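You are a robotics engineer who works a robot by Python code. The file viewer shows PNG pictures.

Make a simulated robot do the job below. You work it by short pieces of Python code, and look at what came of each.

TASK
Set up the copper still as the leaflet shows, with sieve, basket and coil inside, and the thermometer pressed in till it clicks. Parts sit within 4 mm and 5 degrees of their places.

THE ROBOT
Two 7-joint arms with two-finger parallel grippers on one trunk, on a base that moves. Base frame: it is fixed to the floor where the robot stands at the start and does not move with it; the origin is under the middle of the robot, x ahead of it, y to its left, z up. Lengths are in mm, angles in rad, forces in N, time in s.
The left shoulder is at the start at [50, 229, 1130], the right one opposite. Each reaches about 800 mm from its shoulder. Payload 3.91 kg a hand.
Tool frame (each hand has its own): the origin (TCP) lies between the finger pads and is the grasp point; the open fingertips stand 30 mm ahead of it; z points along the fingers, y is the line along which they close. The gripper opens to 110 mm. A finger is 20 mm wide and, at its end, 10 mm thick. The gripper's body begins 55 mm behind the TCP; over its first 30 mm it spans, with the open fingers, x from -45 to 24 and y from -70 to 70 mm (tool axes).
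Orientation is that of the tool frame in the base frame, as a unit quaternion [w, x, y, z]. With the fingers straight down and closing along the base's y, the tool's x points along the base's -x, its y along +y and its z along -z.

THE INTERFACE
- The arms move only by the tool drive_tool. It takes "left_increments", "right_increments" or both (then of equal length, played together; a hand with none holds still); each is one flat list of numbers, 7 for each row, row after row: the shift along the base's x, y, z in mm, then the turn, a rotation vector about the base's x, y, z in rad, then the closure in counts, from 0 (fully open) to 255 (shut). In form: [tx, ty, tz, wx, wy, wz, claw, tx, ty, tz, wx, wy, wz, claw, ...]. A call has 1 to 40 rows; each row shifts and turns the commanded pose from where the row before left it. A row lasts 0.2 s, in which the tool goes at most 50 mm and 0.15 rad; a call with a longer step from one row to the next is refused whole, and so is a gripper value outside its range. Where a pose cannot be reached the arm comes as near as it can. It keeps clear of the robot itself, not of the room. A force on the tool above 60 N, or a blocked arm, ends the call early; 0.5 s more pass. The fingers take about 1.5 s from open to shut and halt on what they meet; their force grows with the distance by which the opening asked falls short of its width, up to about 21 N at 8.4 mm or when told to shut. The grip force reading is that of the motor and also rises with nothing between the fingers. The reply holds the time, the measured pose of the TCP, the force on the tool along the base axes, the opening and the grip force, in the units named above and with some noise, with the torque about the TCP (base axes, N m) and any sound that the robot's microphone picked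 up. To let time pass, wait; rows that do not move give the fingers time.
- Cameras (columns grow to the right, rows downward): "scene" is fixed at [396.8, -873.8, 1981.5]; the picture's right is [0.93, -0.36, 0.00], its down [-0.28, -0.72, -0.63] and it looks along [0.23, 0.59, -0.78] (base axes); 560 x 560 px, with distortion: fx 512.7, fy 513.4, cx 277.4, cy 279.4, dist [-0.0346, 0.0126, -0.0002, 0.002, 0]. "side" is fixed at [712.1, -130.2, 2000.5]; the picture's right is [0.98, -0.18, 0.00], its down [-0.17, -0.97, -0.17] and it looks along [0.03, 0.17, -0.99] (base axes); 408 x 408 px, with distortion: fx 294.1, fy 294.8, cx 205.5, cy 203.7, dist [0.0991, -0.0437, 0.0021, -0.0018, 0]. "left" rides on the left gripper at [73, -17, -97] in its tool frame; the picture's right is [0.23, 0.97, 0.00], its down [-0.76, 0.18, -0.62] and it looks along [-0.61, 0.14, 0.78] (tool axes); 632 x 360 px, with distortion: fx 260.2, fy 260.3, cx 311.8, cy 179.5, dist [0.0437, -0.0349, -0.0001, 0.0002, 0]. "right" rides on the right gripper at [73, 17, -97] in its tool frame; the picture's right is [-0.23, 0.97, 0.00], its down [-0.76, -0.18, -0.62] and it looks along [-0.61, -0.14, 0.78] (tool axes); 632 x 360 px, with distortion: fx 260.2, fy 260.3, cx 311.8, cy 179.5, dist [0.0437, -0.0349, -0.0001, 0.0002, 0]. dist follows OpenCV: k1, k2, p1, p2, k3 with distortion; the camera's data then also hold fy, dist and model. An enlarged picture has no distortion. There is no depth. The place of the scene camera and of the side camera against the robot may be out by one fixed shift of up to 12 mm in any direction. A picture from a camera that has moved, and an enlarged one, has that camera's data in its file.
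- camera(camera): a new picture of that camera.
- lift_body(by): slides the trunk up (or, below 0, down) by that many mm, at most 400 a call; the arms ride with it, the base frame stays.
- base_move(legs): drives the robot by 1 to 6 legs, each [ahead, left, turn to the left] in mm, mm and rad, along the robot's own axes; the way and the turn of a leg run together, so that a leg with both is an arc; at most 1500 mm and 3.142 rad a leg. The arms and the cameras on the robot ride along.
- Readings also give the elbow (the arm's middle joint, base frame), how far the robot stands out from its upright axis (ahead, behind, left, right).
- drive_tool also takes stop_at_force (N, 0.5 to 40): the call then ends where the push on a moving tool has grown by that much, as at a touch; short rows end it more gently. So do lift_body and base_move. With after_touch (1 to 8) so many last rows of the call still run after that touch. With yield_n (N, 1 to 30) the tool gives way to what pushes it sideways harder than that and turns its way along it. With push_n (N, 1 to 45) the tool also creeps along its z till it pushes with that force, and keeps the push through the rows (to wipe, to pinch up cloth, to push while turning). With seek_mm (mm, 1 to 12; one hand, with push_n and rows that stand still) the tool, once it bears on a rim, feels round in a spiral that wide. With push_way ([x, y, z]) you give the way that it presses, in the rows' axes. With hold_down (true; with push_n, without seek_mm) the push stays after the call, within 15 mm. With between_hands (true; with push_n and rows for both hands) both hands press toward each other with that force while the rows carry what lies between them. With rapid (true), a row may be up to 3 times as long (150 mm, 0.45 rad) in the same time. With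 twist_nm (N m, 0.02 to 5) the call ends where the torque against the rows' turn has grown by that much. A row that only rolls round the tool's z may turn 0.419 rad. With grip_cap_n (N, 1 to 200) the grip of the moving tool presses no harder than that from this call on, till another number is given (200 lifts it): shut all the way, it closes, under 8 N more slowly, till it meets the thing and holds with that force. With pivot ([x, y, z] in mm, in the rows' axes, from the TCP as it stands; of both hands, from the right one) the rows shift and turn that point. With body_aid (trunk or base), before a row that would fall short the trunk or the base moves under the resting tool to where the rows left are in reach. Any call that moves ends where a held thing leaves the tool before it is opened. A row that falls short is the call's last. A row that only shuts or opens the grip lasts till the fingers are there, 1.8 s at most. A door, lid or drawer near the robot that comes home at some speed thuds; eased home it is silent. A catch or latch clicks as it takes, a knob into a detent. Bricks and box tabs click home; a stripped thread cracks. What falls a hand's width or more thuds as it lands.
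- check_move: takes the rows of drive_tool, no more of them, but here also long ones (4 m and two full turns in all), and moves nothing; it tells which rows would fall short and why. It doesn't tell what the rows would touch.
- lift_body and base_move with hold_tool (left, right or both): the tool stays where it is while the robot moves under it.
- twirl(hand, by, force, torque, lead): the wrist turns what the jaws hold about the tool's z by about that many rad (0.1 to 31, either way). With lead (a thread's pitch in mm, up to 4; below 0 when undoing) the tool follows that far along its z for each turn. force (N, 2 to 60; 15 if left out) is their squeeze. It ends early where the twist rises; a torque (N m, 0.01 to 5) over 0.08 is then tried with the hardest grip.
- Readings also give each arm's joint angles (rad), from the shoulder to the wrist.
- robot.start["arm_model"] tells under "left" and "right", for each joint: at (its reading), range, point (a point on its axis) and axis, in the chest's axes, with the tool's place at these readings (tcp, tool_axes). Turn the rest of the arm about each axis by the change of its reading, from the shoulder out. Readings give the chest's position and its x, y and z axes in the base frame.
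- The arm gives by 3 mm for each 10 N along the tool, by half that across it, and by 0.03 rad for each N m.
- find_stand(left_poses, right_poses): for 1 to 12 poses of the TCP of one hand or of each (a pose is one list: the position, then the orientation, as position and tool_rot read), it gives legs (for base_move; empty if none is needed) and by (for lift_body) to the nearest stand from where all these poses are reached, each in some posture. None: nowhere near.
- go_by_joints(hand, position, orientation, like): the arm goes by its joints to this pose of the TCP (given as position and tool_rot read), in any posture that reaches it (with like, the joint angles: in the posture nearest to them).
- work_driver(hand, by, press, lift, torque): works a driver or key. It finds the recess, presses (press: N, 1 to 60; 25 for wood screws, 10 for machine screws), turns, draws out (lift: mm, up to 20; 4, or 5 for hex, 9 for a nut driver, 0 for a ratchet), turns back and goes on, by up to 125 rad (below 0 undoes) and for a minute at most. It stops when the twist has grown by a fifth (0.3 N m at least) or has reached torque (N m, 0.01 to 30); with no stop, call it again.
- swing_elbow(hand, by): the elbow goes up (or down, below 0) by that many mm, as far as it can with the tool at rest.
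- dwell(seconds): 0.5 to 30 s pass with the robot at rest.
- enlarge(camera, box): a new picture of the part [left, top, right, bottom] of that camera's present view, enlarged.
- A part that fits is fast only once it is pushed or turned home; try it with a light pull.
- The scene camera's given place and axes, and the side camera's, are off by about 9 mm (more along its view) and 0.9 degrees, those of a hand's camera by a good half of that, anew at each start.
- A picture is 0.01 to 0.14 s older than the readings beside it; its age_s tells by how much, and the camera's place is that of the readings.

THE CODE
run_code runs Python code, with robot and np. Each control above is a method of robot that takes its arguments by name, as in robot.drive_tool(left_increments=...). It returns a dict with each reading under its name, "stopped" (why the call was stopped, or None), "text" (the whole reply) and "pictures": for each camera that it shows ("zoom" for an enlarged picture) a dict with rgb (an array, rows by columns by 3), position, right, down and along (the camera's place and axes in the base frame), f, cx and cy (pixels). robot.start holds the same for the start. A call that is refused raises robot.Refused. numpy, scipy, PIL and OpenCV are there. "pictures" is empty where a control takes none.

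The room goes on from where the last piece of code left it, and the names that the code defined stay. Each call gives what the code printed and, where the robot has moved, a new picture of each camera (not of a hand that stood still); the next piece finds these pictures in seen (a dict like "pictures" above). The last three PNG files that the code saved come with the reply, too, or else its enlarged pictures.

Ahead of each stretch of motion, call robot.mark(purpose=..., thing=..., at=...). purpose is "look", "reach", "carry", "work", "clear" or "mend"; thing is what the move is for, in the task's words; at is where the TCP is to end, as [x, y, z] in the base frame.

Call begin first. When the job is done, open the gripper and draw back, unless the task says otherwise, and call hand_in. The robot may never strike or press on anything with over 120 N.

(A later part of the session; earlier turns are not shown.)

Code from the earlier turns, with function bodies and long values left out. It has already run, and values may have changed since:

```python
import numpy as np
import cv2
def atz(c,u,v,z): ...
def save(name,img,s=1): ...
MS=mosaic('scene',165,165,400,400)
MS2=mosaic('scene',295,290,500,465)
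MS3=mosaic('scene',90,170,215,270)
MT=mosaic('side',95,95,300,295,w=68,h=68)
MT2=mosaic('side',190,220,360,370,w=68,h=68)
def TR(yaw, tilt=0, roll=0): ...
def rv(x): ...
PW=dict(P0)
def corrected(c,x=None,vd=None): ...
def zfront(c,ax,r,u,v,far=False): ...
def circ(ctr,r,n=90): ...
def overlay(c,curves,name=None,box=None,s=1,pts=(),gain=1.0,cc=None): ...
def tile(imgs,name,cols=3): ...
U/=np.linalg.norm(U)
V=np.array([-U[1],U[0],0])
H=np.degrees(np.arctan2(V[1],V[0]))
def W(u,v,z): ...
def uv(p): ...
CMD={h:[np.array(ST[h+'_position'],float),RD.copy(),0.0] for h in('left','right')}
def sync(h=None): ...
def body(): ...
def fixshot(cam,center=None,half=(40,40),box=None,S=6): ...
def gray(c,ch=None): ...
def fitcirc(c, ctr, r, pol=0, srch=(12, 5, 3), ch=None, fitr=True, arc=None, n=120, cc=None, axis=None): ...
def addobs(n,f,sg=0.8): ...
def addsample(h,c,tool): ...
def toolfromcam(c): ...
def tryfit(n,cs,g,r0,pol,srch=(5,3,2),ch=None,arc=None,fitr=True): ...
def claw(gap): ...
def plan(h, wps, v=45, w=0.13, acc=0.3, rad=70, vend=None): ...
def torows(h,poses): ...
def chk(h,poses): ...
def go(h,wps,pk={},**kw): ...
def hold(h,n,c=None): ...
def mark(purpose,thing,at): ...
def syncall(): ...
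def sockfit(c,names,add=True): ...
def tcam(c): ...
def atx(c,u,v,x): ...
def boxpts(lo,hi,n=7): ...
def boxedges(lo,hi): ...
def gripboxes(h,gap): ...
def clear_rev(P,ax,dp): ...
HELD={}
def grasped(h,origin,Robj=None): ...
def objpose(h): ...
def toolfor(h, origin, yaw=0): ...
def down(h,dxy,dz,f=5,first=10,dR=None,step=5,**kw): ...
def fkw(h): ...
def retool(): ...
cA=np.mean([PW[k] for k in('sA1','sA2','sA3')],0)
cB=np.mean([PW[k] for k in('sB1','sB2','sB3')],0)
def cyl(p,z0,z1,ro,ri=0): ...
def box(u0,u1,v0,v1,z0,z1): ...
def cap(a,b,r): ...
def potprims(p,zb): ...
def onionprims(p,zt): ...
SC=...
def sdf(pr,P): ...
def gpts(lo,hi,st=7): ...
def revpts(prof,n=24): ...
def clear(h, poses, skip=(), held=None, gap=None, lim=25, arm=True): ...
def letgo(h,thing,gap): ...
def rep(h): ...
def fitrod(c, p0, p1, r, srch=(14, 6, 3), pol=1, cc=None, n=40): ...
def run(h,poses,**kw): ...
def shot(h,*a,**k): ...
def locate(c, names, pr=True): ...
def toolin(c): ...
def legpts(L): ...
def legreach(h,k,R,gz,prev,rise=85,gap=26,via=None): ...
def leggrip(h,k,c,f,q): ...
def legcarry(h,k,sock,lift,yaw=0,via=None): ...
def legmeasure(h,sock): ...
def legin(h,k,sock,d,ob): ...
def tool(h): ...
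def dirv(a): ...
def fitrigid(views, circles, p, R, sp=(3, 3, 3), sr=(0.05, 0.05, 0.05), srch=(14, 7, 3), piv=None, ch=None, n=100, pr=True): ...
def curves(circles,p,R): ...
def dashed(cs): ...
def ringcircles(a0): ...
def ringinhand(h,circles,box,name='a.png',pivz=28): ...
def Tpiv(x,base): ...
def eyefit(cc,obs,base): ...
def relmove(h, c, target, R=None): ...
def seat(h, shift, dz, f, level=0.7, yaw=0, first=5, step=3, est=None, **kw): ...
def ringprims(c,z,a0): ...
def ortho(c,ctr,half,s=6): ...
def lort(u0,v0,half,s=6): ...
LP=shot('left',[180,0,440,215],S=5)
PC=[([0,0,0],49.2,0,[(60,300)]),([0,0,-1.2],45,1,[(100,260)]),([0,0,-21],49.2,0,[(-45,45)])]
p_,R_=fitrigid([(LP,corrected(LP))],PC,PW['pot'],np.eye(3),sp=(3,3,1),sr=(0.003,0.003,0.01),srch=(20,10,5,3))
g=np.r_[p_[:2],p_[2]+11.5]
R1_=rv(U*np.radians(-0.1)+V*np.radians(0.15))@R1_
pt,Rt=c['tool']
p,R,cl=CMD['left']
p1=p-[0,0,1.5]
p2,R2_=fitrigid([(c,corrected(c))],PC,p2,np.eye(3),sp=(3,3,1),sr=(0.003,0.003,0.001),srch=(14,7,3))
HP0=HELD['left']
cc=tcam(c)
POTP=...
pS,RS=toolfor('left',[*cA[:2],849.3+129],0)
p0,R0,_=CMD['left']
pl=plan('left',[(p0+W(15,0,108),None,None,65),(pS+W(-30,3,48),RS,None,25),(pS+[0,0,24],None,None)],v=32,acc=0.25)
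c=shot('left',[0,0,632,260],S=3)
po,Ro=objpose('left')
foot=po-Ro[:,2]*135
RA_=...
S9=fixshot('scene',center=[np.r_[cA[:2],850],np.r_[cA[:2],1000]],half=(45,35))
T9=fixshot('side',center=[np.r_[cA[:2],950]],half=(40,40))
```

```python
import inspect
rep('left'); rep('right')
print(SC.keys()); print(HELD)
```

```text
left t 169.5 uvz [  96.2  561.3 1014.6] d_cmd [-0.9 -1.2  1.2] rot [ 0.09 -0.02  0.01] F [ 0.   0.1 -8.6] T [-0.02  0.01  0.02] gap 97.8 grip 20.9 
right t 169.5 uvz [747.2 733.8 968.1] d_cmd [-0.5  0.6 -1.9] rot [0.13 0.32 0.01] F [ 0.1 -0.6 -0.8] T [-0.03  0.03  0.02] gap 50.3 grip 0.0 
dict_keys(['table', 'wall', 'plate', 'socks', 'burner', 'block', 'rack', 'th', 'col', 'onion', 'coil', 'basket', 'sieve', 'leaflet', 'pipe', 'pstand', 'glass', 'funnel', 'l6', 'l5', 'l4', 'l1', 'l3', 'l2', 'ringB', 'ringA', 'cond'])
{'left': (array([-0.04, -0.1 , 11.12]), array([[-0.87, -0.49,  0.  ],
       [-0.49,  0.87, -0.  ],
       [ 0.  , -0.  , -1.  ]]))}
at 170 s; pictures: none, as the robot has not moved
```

```python
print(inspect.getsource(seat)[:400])
po,Ro=objpose('left'); print(uv(po),Ro.round(4), cA)
try: print('foot',uv(foot))
except Exception as e: print(e)
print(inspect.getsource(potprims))
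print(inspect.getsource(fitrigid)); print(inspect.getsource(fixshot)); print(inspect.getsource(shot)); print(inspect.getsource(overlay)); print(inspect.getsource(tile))
```

```text
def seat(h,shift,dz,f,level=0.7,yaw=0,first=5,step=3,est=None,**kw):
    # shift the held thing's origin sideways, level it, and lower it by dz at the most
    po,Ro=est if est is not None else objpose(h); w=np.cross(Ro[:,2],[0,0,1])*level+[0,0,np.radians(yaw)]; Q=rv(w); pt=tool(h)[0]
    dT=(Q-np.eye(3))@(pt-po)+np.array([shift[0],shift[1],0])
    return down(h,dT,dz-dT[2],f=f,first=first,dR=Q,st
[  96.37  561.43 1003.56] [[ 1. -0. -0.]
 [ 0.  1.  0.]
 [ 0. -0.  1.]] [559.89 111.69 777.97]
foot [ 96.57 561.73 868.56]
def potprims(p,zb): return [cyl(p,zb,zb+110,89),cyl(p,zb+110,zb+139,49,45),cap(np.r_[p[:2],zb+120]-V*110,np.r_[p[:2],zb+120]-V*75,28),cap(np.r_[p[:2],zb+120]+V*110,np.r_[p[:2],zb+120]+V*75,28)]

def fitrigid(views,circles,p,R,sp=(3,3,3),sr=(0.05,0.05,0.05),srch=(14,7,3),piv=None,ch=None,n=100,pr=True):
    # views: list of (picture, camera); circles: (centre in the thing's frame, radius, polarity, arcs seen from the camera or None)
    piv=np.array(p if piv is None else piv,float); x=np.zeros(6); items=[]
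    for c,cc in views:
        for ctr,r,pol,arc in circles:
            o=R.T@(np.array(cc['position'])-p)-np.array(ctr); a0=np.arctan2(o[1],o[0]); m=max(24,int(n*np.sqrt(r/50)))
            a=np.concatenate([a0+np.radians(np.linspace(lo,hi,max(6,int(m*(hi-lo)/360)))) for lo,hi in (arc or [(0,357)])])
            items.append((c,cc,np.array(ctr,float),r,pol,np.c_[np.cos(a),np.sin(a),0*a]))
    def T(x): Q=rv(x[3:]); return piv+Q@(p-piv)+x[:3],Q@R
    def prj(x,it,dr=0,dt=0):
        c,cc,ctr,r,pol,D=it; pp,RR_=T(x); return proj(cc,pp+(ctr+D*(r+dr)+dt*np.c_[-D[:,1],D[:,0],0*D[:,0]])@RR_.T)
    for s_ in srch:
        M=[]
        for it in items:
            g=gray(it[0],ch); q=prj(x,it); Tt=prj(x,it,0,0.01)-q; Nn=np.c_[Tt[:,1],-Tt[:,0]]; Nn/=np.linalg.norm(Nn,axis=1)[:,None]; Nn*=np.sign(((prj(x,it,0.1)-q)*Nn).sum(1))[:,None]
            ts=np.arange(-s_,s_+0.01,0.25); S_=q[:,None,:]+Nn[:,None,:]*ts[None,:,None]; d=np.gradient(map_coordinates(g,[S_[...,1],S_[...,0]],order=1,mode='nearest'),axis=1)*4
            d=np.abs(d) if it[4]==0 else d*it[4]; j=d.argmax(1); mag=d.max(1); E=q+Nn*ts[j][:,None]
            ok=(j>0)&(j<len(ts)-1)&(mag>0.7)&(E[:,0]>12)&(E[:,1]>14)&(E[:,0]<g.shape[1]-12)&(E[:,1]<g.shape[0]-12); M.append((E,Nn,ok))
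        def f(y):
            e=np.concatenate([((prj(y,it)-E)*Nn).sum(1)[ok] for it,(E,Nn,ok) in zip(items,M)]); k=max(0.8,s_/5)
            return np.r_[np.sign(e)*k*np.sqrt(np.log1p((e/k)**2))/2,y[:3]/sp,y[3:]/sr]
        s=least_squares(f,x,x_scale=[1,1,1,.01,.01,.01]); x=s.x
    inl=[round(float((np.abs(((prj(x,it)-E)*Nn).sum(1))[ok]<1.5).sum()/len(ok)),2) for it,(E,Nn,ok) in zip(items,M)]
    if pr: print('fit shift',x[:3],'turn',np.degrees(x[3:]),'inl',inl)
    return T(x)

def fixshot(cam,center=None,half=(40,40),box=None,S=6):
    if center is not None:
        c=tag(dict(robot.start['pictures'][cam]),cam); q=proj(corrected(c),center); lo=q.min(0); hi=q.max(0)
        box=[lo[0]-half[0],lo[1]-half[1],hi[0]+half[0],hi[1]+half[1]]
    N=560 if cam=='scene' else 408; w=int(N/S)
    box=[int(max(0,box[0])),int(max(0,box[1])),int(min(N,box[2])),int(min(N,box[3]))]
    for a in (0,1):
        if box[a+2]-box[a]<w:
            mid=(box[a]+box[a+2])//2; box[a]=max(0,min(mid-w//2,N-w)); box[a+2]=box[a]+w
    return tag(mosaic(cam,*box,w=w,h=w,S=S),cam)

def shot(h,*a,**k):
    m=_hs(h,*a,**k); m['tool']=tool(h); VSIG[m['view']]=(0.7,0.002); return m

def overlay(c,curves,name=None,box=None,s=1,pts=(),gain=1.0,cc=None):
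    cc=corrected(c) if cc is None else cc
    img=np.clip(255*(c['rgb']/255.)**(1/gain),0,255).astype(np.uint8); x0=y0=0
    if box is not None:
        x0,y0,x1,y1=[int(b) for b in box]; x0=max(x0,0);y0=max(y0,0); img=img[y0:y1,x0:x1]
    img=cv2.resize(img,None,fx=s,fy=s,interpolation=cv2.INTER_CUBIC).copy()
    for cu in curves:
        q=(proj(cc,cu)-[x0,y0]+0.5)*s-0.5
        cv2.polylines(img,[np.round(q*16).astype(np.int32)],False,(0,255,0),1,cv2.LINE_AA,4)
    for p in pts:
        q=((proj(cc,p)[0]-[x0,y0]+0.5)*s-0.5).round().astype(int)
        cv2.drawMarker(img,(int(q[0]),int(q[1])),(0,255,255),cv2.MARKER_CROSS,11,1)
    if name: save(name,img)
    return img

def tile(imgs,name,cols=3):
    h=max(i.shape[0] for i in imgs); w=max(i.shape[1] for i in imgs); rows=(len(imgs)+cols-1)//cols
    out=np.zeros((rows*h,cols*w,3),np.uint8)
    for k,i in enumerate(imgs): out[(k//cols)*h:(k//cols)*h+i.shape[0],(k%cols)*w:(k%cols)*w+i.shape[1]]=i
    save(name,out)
at 170 s; pictures: none, as the robot has not moved
```

```python
mark('carry','pot',W(97.3,562.6,989))
r=seat('left',W(0.7,0.85,0),32,f=7,step=3,est=(foot,Ro)); rep('left')
po,Ro=objpose('left'); print(uv(po))
```

```text
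left t 172.3 uvz [ 97.1 562.5 989. ] d_cmd [-0.9 -1.1  7.6] rot [ 0.18 -0.08  0.01] F [-0.9 -0.1 -8.1] T [-0.04  0.03 -0.03] gap 97.8 grip 21.2 STOP
    stopped in row 11 (left hand): the force on the tool changed by as much as was asked
left t 172.3 uvz [ 97.1 562.5 989. ] d_cmd [-0.9 -1.1  0. ] rot [ 0.18 -0.08  0.01] F [-0.9 -0.1 -8.1] T [-0.04  0.03 -0.03] gap 97.8 grip 21.2 STOP
    stopped in row 11 (left hand): the force on the tool changed by as much as was asked
[ 97.25 562.58 978.32]
at 172 s; pictures: scene, left, side
```

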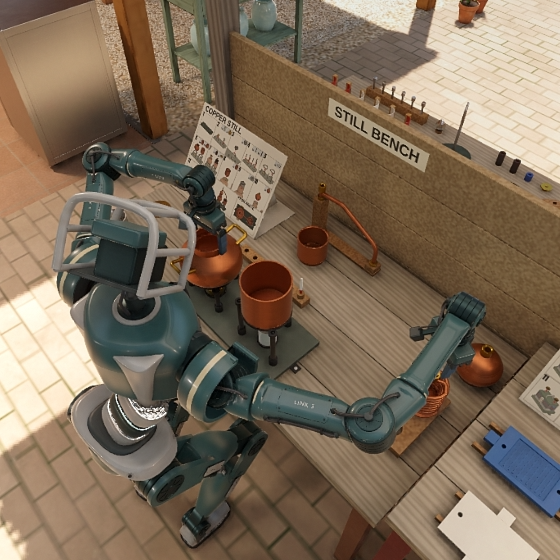

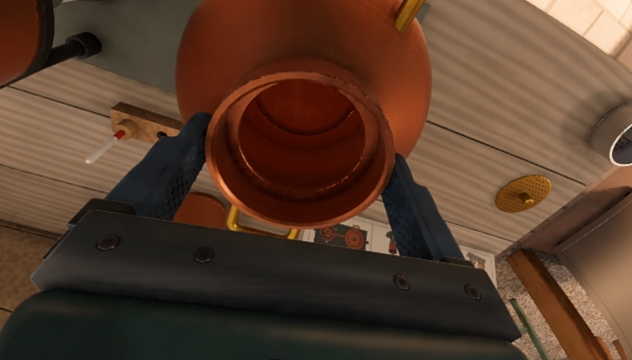

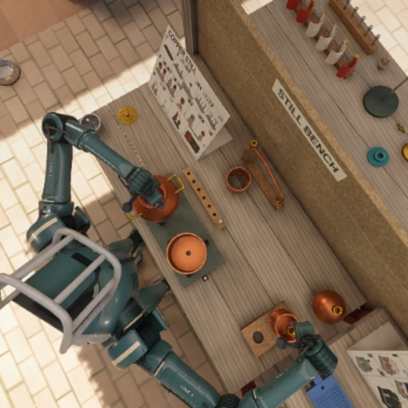

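```python
r=letgo('left','pot',110); rep('left')
SC['pot']=potprims(cA,839)
cL=shot('left',box=[480,160,570,230],S=6) if False else None
```

```text
left t 172.8 uvz [ 97.1 562.8 989.3] d_cmd [-0.9 -0.8  0.3] rot [ 0.28 -0.21  0.01] F [-0.4  1.1  0.3] T [-0.03 -0.02 -0.01] gap 110.0 grip 0.1 
left t 172.8 uvz [ 97.1 562.8 989.3] d_cmd [-0.9 -0.8  0.3] rot [ 0.28 -0.21  0.01] F [-0.4  1.1  0.3] T [-0.03 -0.02 -0.01] gap 110.0 grip 0.1 
at 173 s; pictures: scene, left, side
```

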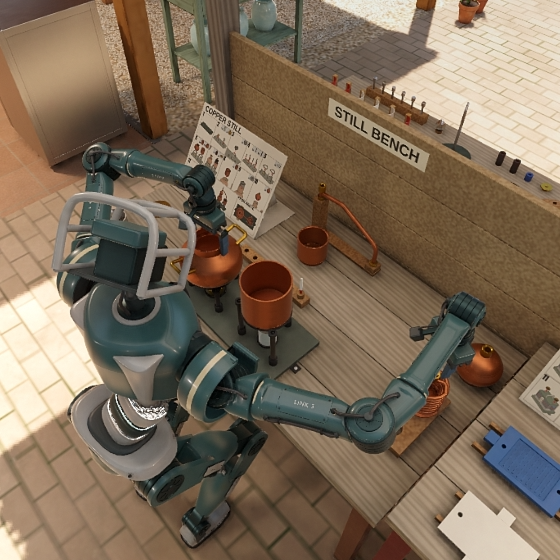

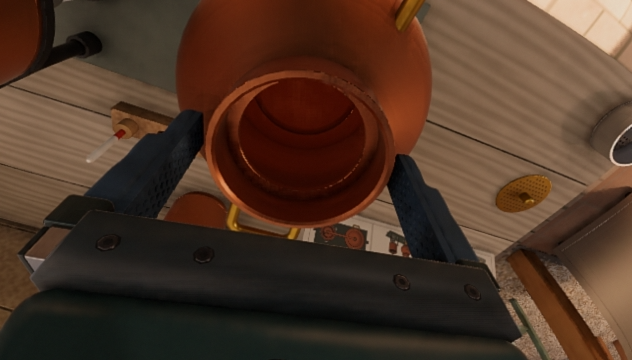

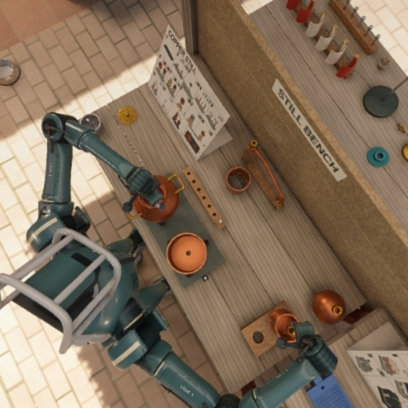

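```python
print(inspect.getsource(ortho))
cL=shot('left',box=[190,50,420,240],S=4)
cS=shot('left',box=[475,160,580,225],S=6)
save('a',cL['rgb']); 
sk=PW['sknob']
img=overlay(cS,dashed([circ(np.r_[sk[:2],742],42)]) if False else [],None,pts=[sk],gain=1.4); save('b',img)
save('c',np.array(MS['rgb']) if max(MS['rgb'].shape[:2])<2000 else cv2.resize(MS['rgb'],None,fx=0.5,fy=0.5))
print(MS['rgb'].shape,MS2['rgb'].shape,MS3['rgb'].shape,MT['rgb'].shape,MT2['rgb'].shape)
import os; print(os.listdir('.'))
```

```text
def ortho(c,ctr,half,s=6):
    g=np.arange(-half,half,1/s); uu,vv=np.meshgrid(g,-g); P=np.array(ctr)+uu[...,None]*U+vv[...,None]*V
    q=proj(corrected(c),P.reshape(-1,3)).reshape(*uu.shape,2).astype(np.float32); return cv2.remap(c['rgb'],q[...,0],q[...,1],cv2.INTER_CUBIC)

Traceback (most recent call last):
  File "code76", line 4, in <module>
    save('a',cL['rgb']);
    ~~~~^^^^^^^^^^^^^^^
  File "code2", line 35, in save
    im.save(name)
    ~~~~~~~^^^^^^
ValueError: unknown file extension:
at 173 s; pictures: 1177_zoom.png, 1179_zoom.png, 1180_zoom.png
```

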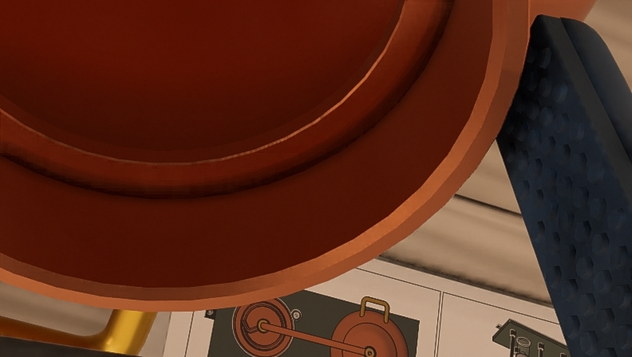

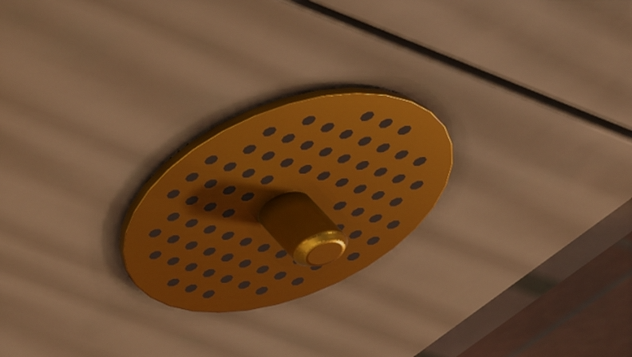

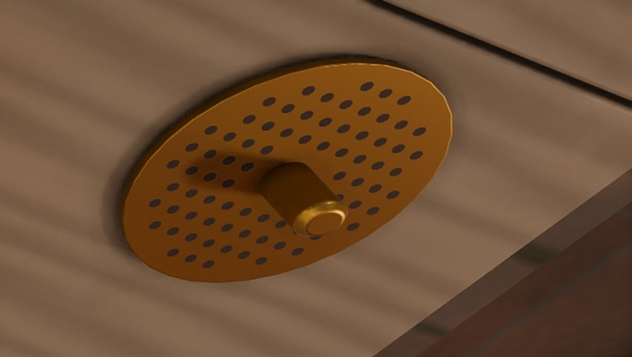

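```python
save('a.png',cL['rgb'])
img=overlay(cS,[],'b.png',pts=[sk],gain=1.4,s=2) if 'sk' in globals() else overlay(cS,[],'b.png',pts=[PW['sknob']],gain=1.4,s=2)
print(MS['rgb'].shape,MS2['rgb'].shape,MS3['rgb'].shape,MT['rgb'].shape,MT2['rgb'].shape)
import os; print([f for f in os.listdir('.') if 'zoom' not in f and not f[0].isdigit()])
```

```text
(1410, 1410, 3) (1050, 1230, 3) (600, 750, 3) (1200, 1230, 3) (900, 1020, 3)
['now.json', '.link', 'm2.png', 'hr.png', '.new', 'hl.png', 'a.png', 'leaf_scene.png', '.mark', 'c.png', '.shown', 'm1.png', 't2.png', 'printed.txt', 'pics', 'm3.png', 't1.png', 'leaf_rect.png', 'b.png']
at 173 s; pictures: a.png, b.png
```

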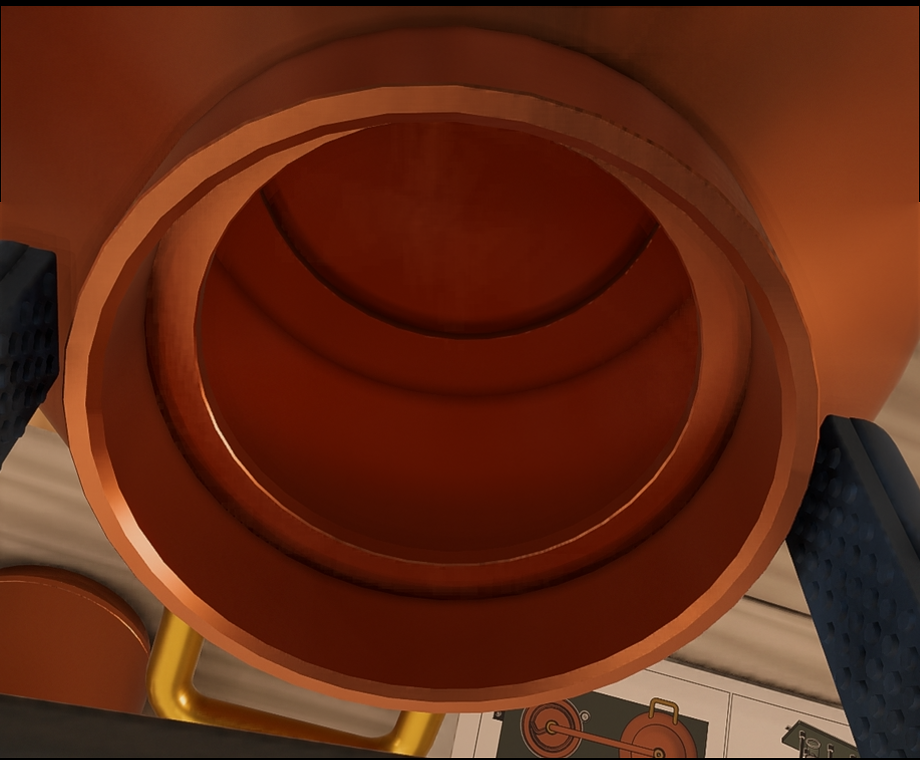

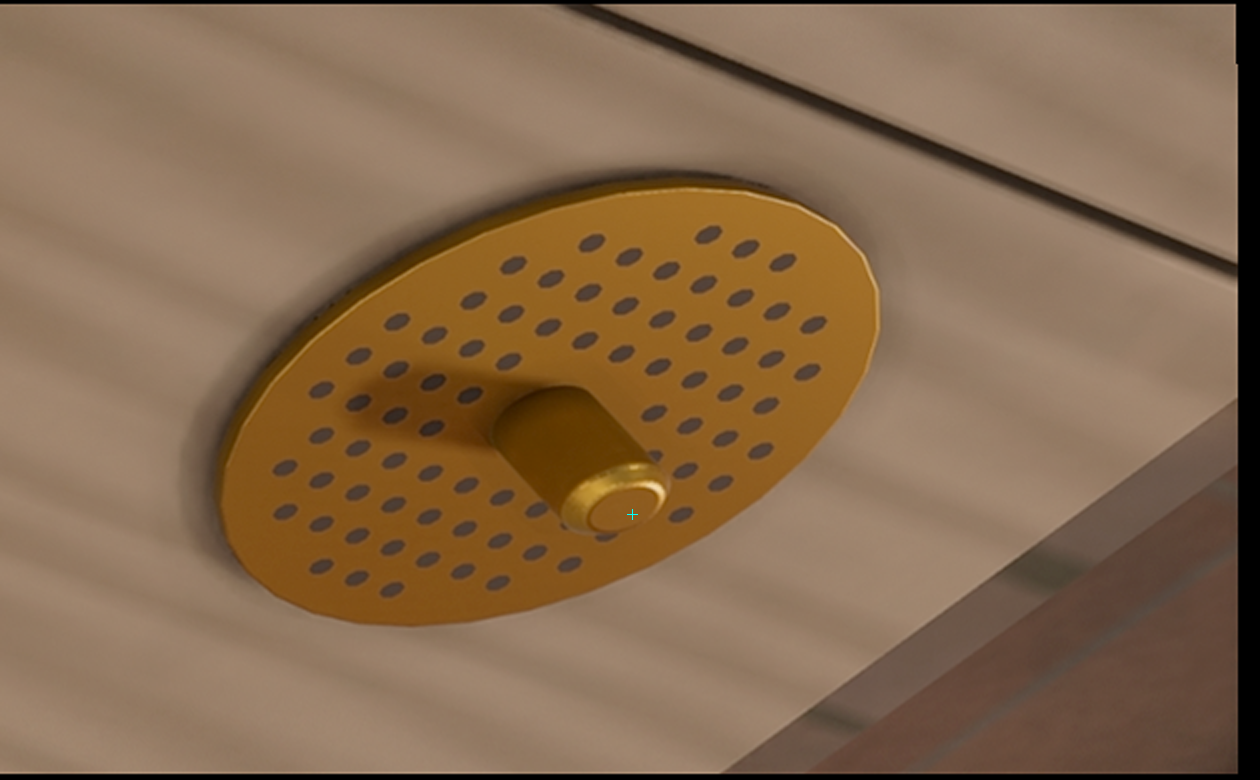

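```python
sk=PW['sknob']; print(uv(sk)); print(PC)
f=fitcirc(cS,np.r_[sk[:2],742],42,pol=0,srch=(20,8,3),ch=None); print(uv(f['P']),f['r'],f['inl'])
for z in (741,742,743,744):
    f=fitcirc(cS,np.r_[sk[:2],z],43,pol=0,srch=(10,5,3)); print(z,uv(f['P']),f['r'],f['inl'])
ccS=corrected(cS)
for z in (760,762,764): print(z,uv(atz(ccS,624/2,508/2,z)))
pc=np.r_[cA[:2],978.3]
f=fitcirc(cL,pc,49.2,srch=(8,4,2)); print('rim',uv(f['P']),f['r'],f['inl'])
for z in (956,958,960,962):
    f=fitcirc(cL,np.r_[cA[:2],z],38,srch=(15,6,3)); print('ledge',z,uv(f['P']),f['r'],f['inl'])
overlay(cL,dashed([circ(pc,49.2),circ(pc,46.5),circ(pc-[0,0,2],45),circ(pc-[0,0,20],45),circ(pc-[0,0,20],38)]),'a.png',s=1.5,gain=1.5)
overlay(cS,dashed([circ(np.r_[sk[:2],742],43),circ(np.r_[sk[:2],739],43),circ(np.r_[sk[:2],742],8),circ(np.r_[sk[:2],760],8)]),'b.png',s=2,gain=1.4)
```

```text
[-334.77  639.76  761.95]
[([0, 0, 0], 49.2, 0, [(60, 300)]), ([0, 0, -1.2], 45, 1, [(100, 260)]), ([0, 0, -21], 49.2, 0, [(-45, 45)])]
[-333.9  639.9  742. ] 43.31292977748118 0.8666666666666667
741 [-335.21  640.35  741.  ] 43.44145467344335 0.8583333333333333
742 [-333.9   639.91  742.  ] 43.31478236894452 0.875
743 [-332.6   639.46  743.  ] 43.18748746125461 0.8666666666666667
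744 [-331.31  639.02  744.  ] 43.06951794144892 0.8916666666666667
760 [-335.63  640.34  760.  ]
762 [-332.88  639.4   762.  ]
764 [-330.13  638.46  764.  ]
rim [ 97.03 563.11 978.3 ] 49.037904034735085 0.6916666666666667
ledge 956 [ 97.49 561.84 956.  ] 37.4057523910067 0.7916666666666666
ledge 958 [ 97.82 560.7  958.  ] 36.85662895902467 0.7916666666666666
ledge 960 [ 98.14 559.56 960.  ] 36.2987954403608 0.7916666666666666
ledge 962 [ 96.75 562.51 962.  ] 39.66029575143707 0.4083333333333333
at 173 s; pictures: a.png, b.png
```

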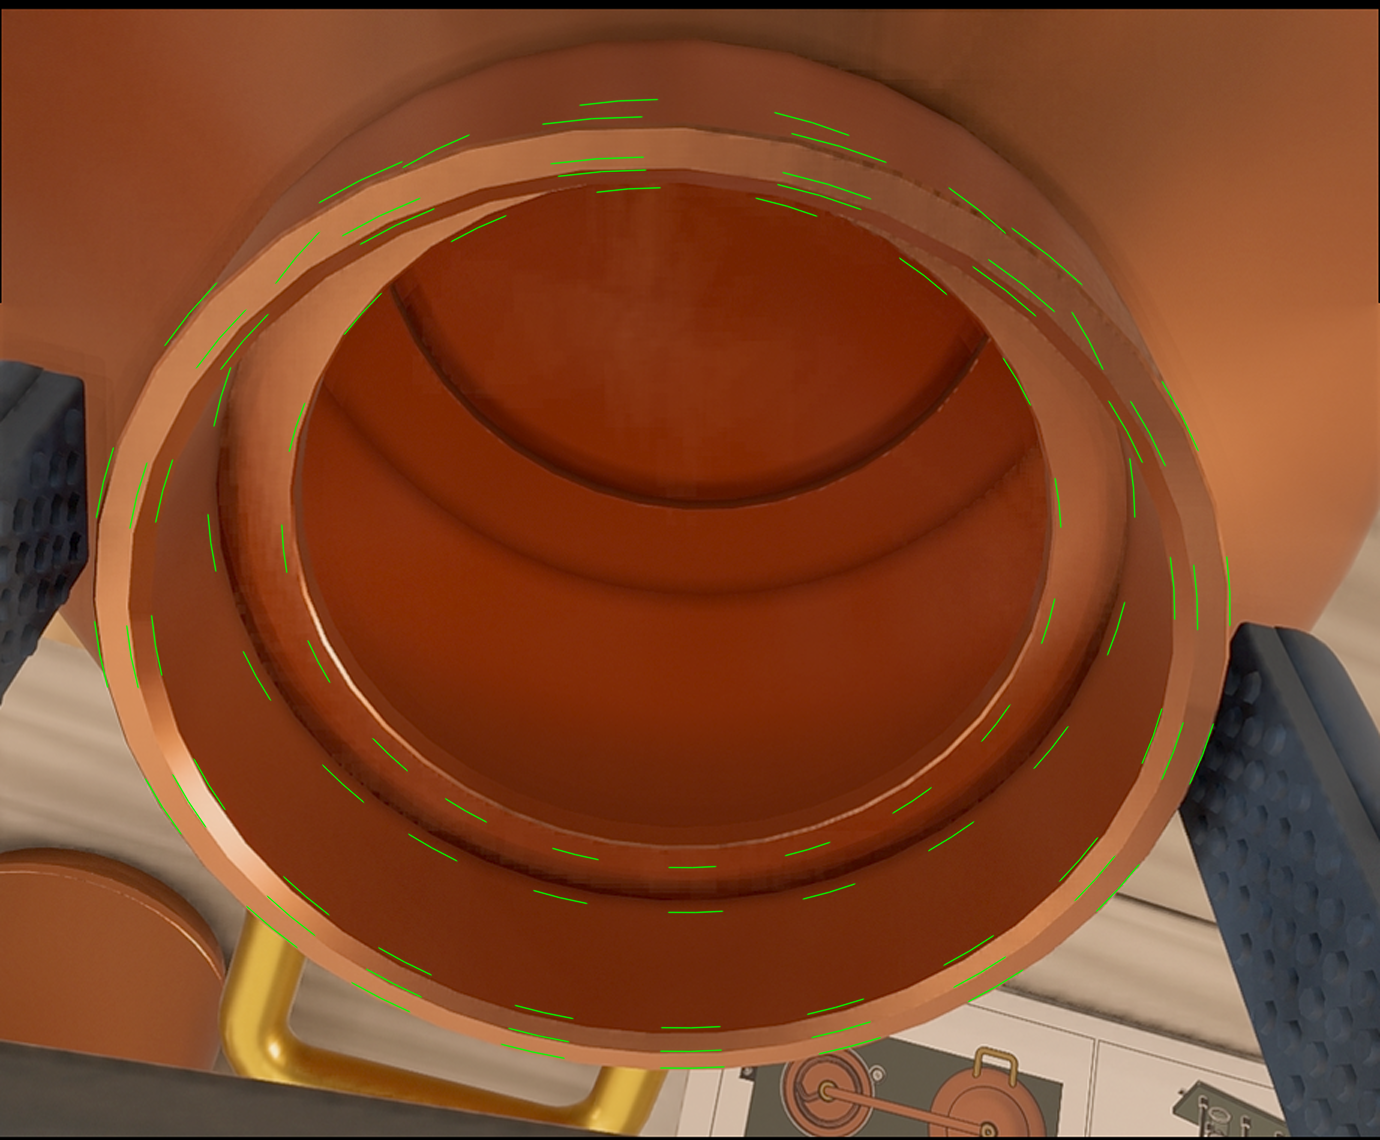

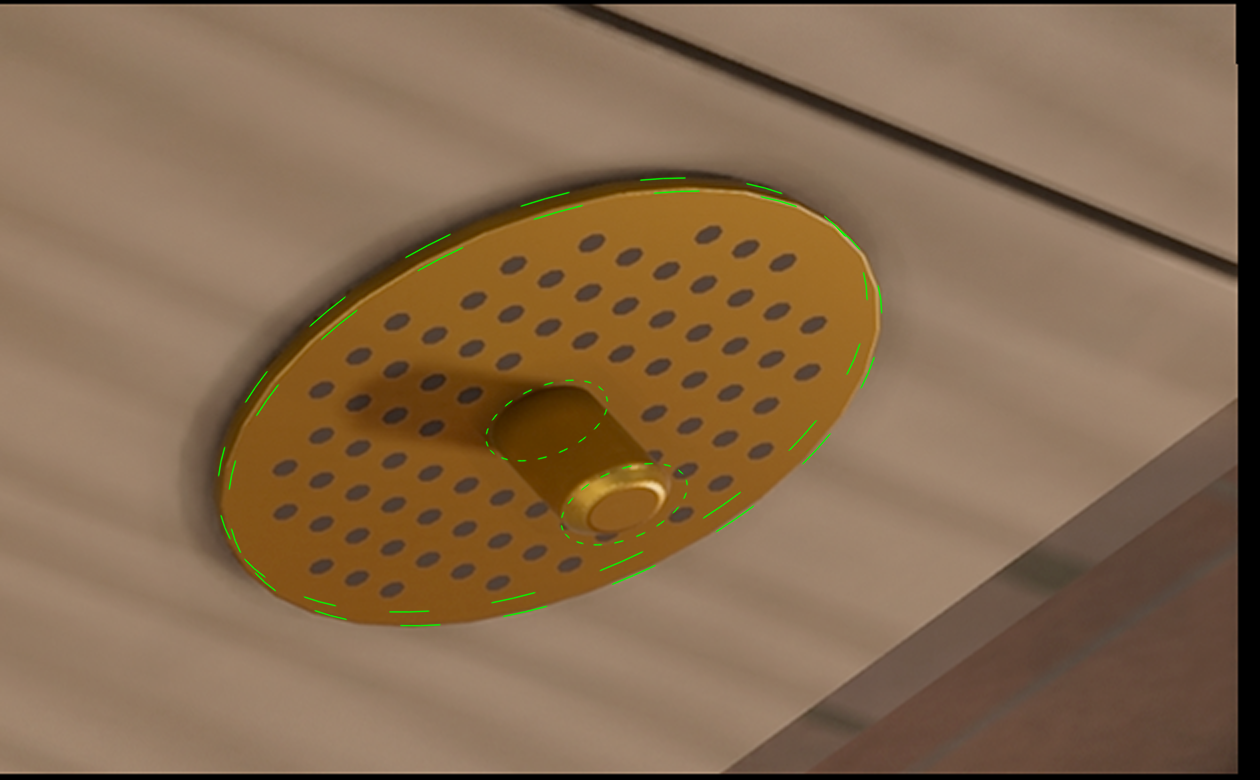

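View /workdir/runs/start0/leaf_rect.png

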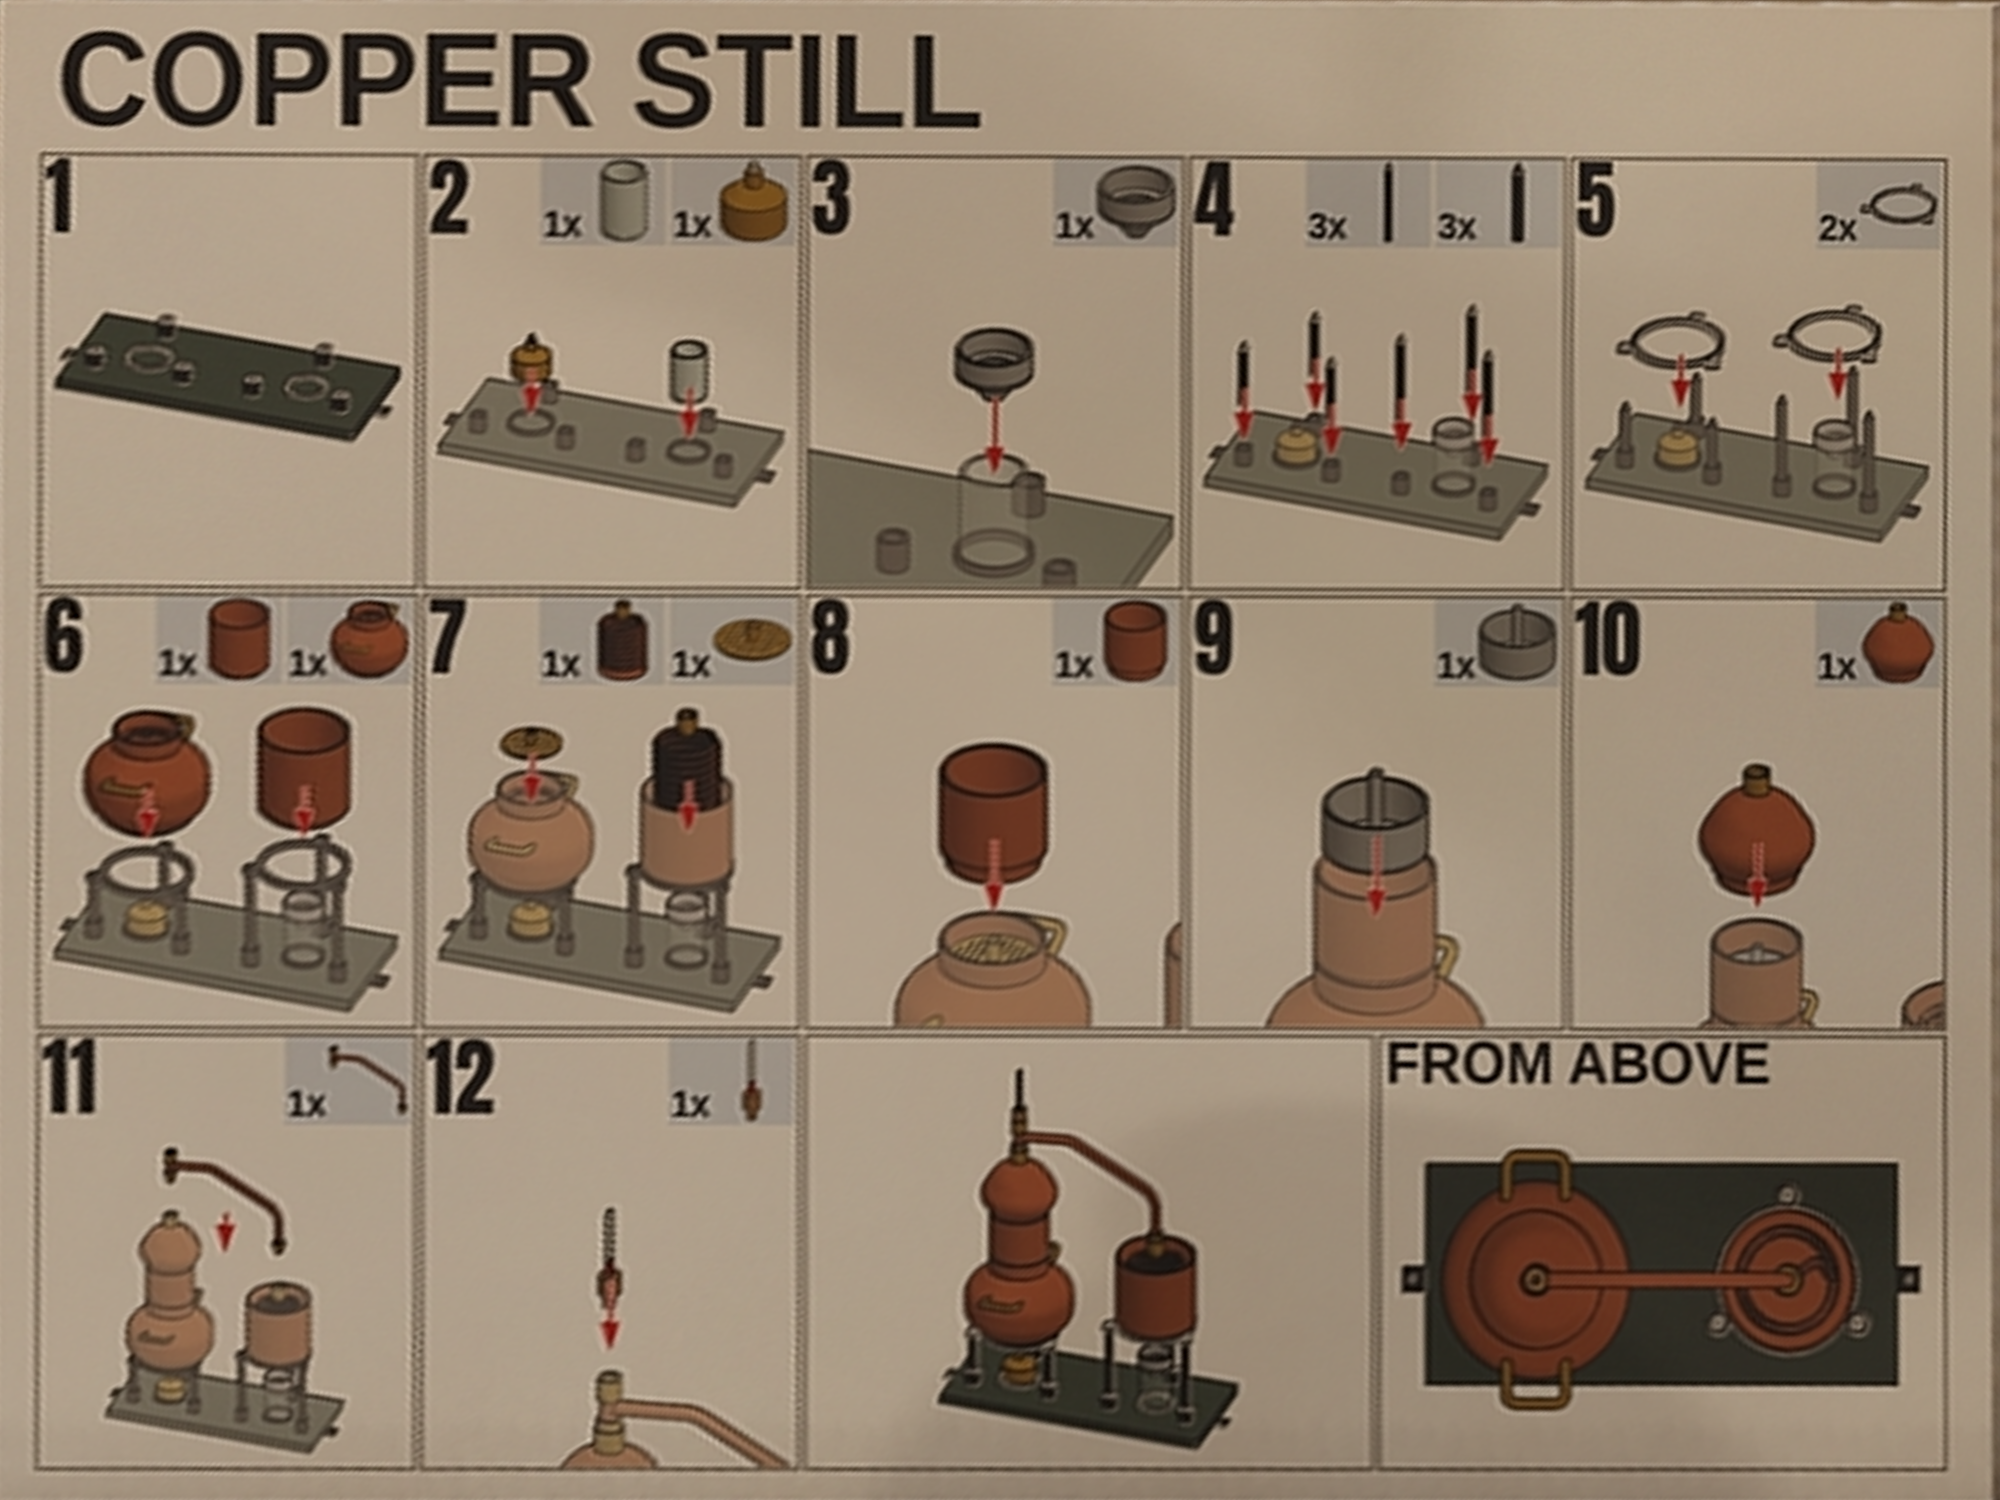

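```python
sv=W(-334.2,640.0,742)
RS=TR(H+42)
p0=CMD['left'][0]
pre=np.r_[sv[:2],815]
ps=plan('left',[(p0+[0,0,65],None,None,45),(np.r_[(W(-250,625,0))[:2],1000],None,None,150),(pre,RS,claw(36))])
clear('left',ps); print(chk('left',ps)); print(len(ps))
```

```text
clear: fing-pot 5.3@0.0
   rows 16 q end [ 1.67  1.17 -1.81  1.1  -1.47  1.46 -2.62] q7 -2.62 -1.79 elbow [-252.  352. 1035.]
every row is in reach
16
at 173 s; pictures: scene, side
```

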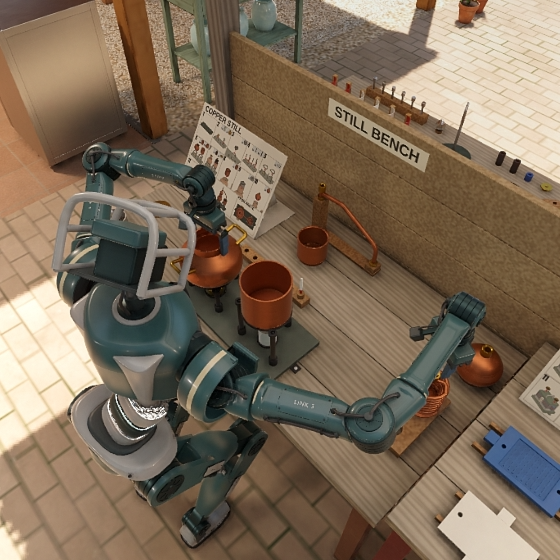

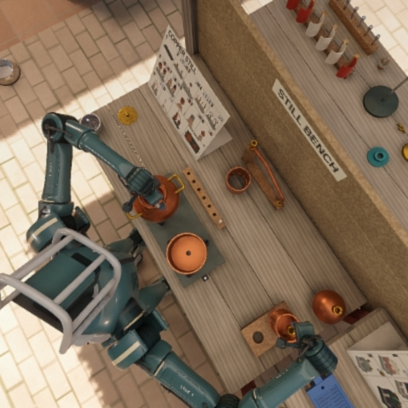

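```python
RS=TR(H+52)
ps=plan('left',[(p0+[0,0,65],CMD['left'][1],0,45),(np.r_[(W(-250,625,0))[:2],1000],None,None,150),(pre,RS,claw(36))])
clear('left',ps)
mark('reach','sieve',np.r_[sv[:2],775])
r=run('left',ps)
cS2=shot('left',center=[sv],half=(110,80),S=4)
f=fitcirc(cS2,sv,43.3,srch=(16,8,3),arc=[(-110,110)]); print(uv(f['P']),f['r'],f['inl'])
overlay(cS2,dashed([circ(sv,43.3),circ(sv,7),circ(sv+[0,0,18],7),circ(sv+[0,0,20],5)]),'a.png',s=1.5,gain=1.2)
```

```text
clear: fing-pot 6.1@0.0
   rows 16 q end [ 1.68  1.17 -1.81  1.1  -1.47  1.46 -2.45] q7 -2.45 -1.79 elbow [-252.  352. 1035.]
left t 176.8 uvz [-335.3  639.4  814.4] d_cmd [-1.1 -0.6 -0.6] rot [-0.   -0.    0.24] F [-0.1 -0.1  0. ] T [-0.   -0.01  0.01] gap 36.0 grip 0.1 
[-334.78  641.26  742.  ] 43.82662182336471 0.8493150684931506
at 177 s; pictures: scene, left, side, a.png
```

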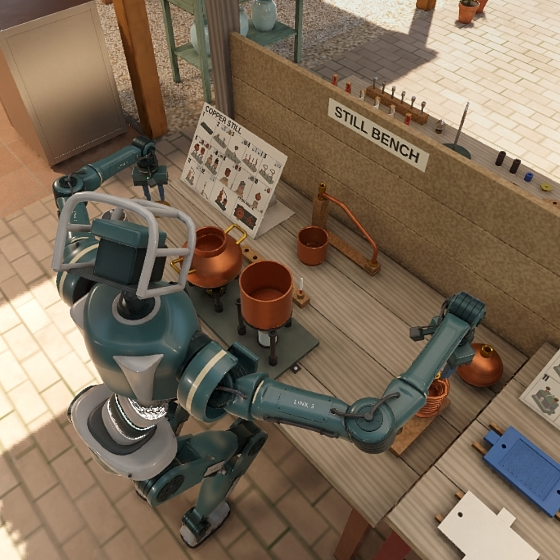

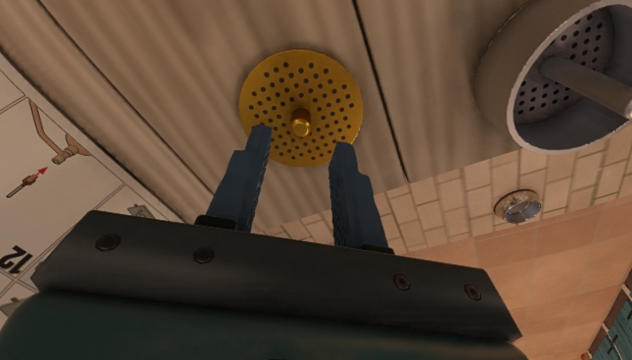

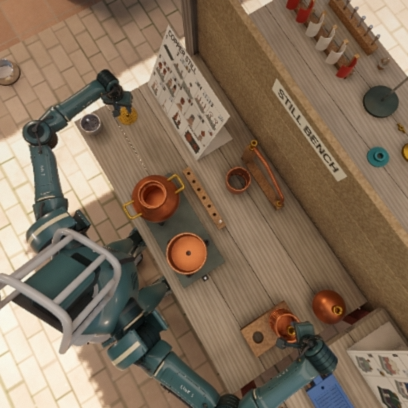

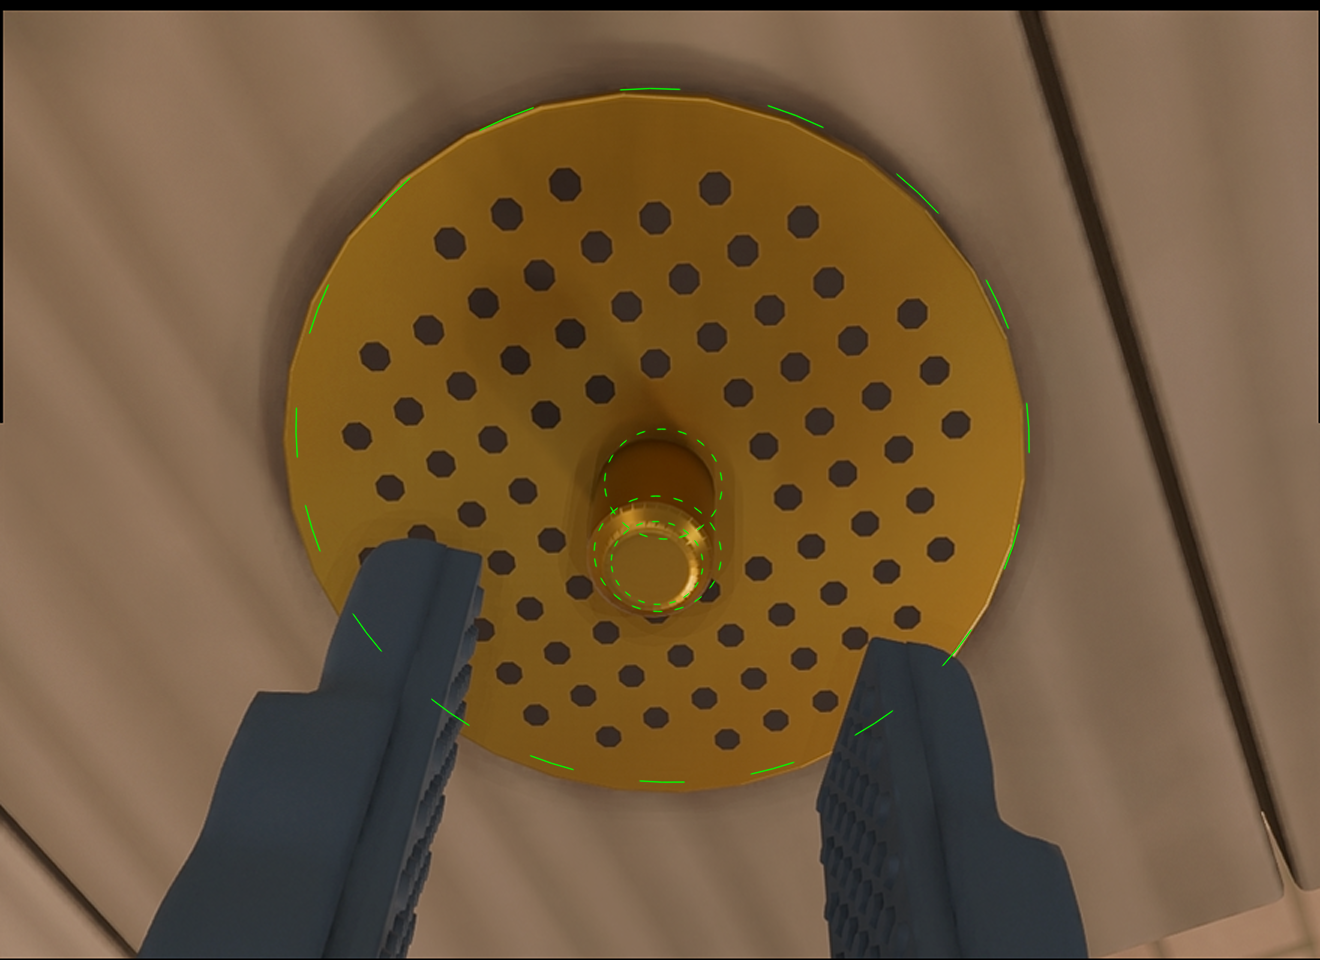

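```python
f=fitcirc(cS2,f['P'],43.7,srch=(5,3),arc=[(-100,100),(160,200)]); print(uv(f['P']),f['r'],f['inl']); sv=f['P']
g=relmove('left',cS2,np.r_[sv[:2],775.0],RS)
ps=plan('left',[(g[0],g[1],claw(28))],v=25)
ps.append((g[0],g[1],255))
mark('reach','sieve',g[0])
r=run('left',ps)
cS3=shot('left',center=[sv],half=(130,100),S=4)
f3=fitcirc(cS3,sv,43.7,srch=(12,6,3),arc=[(-75,75),(165,195)]); print(uv(f3['P']),f3['r'],f3['inl'])
overlay(cS3,dashed([circ(sv,43.7),circ(sv,7),circ(sv+[0,0,18],7),circ(sv+[0,0,20],5)]),'a.png',s=1.3,gain=1.2)
```

```text
[-334.83  641.29  742.  ] 43.86236573240582 0.7848101265822784
left t 178.7 uvz [-335.6  642.7  775.2] d_cmd [-1.9  0.7  0. ] rot [0.21 0.23 0.36] F [-0.3  0.9  0.9] T [-0.03 -0.02 -0.03] gap 12.9 grip 20.3 
[-335.53  642.09  742.  ] 43.69028358320746 0.6833333333333333
at 179 s; pictures: scene, left, side, a.png
```

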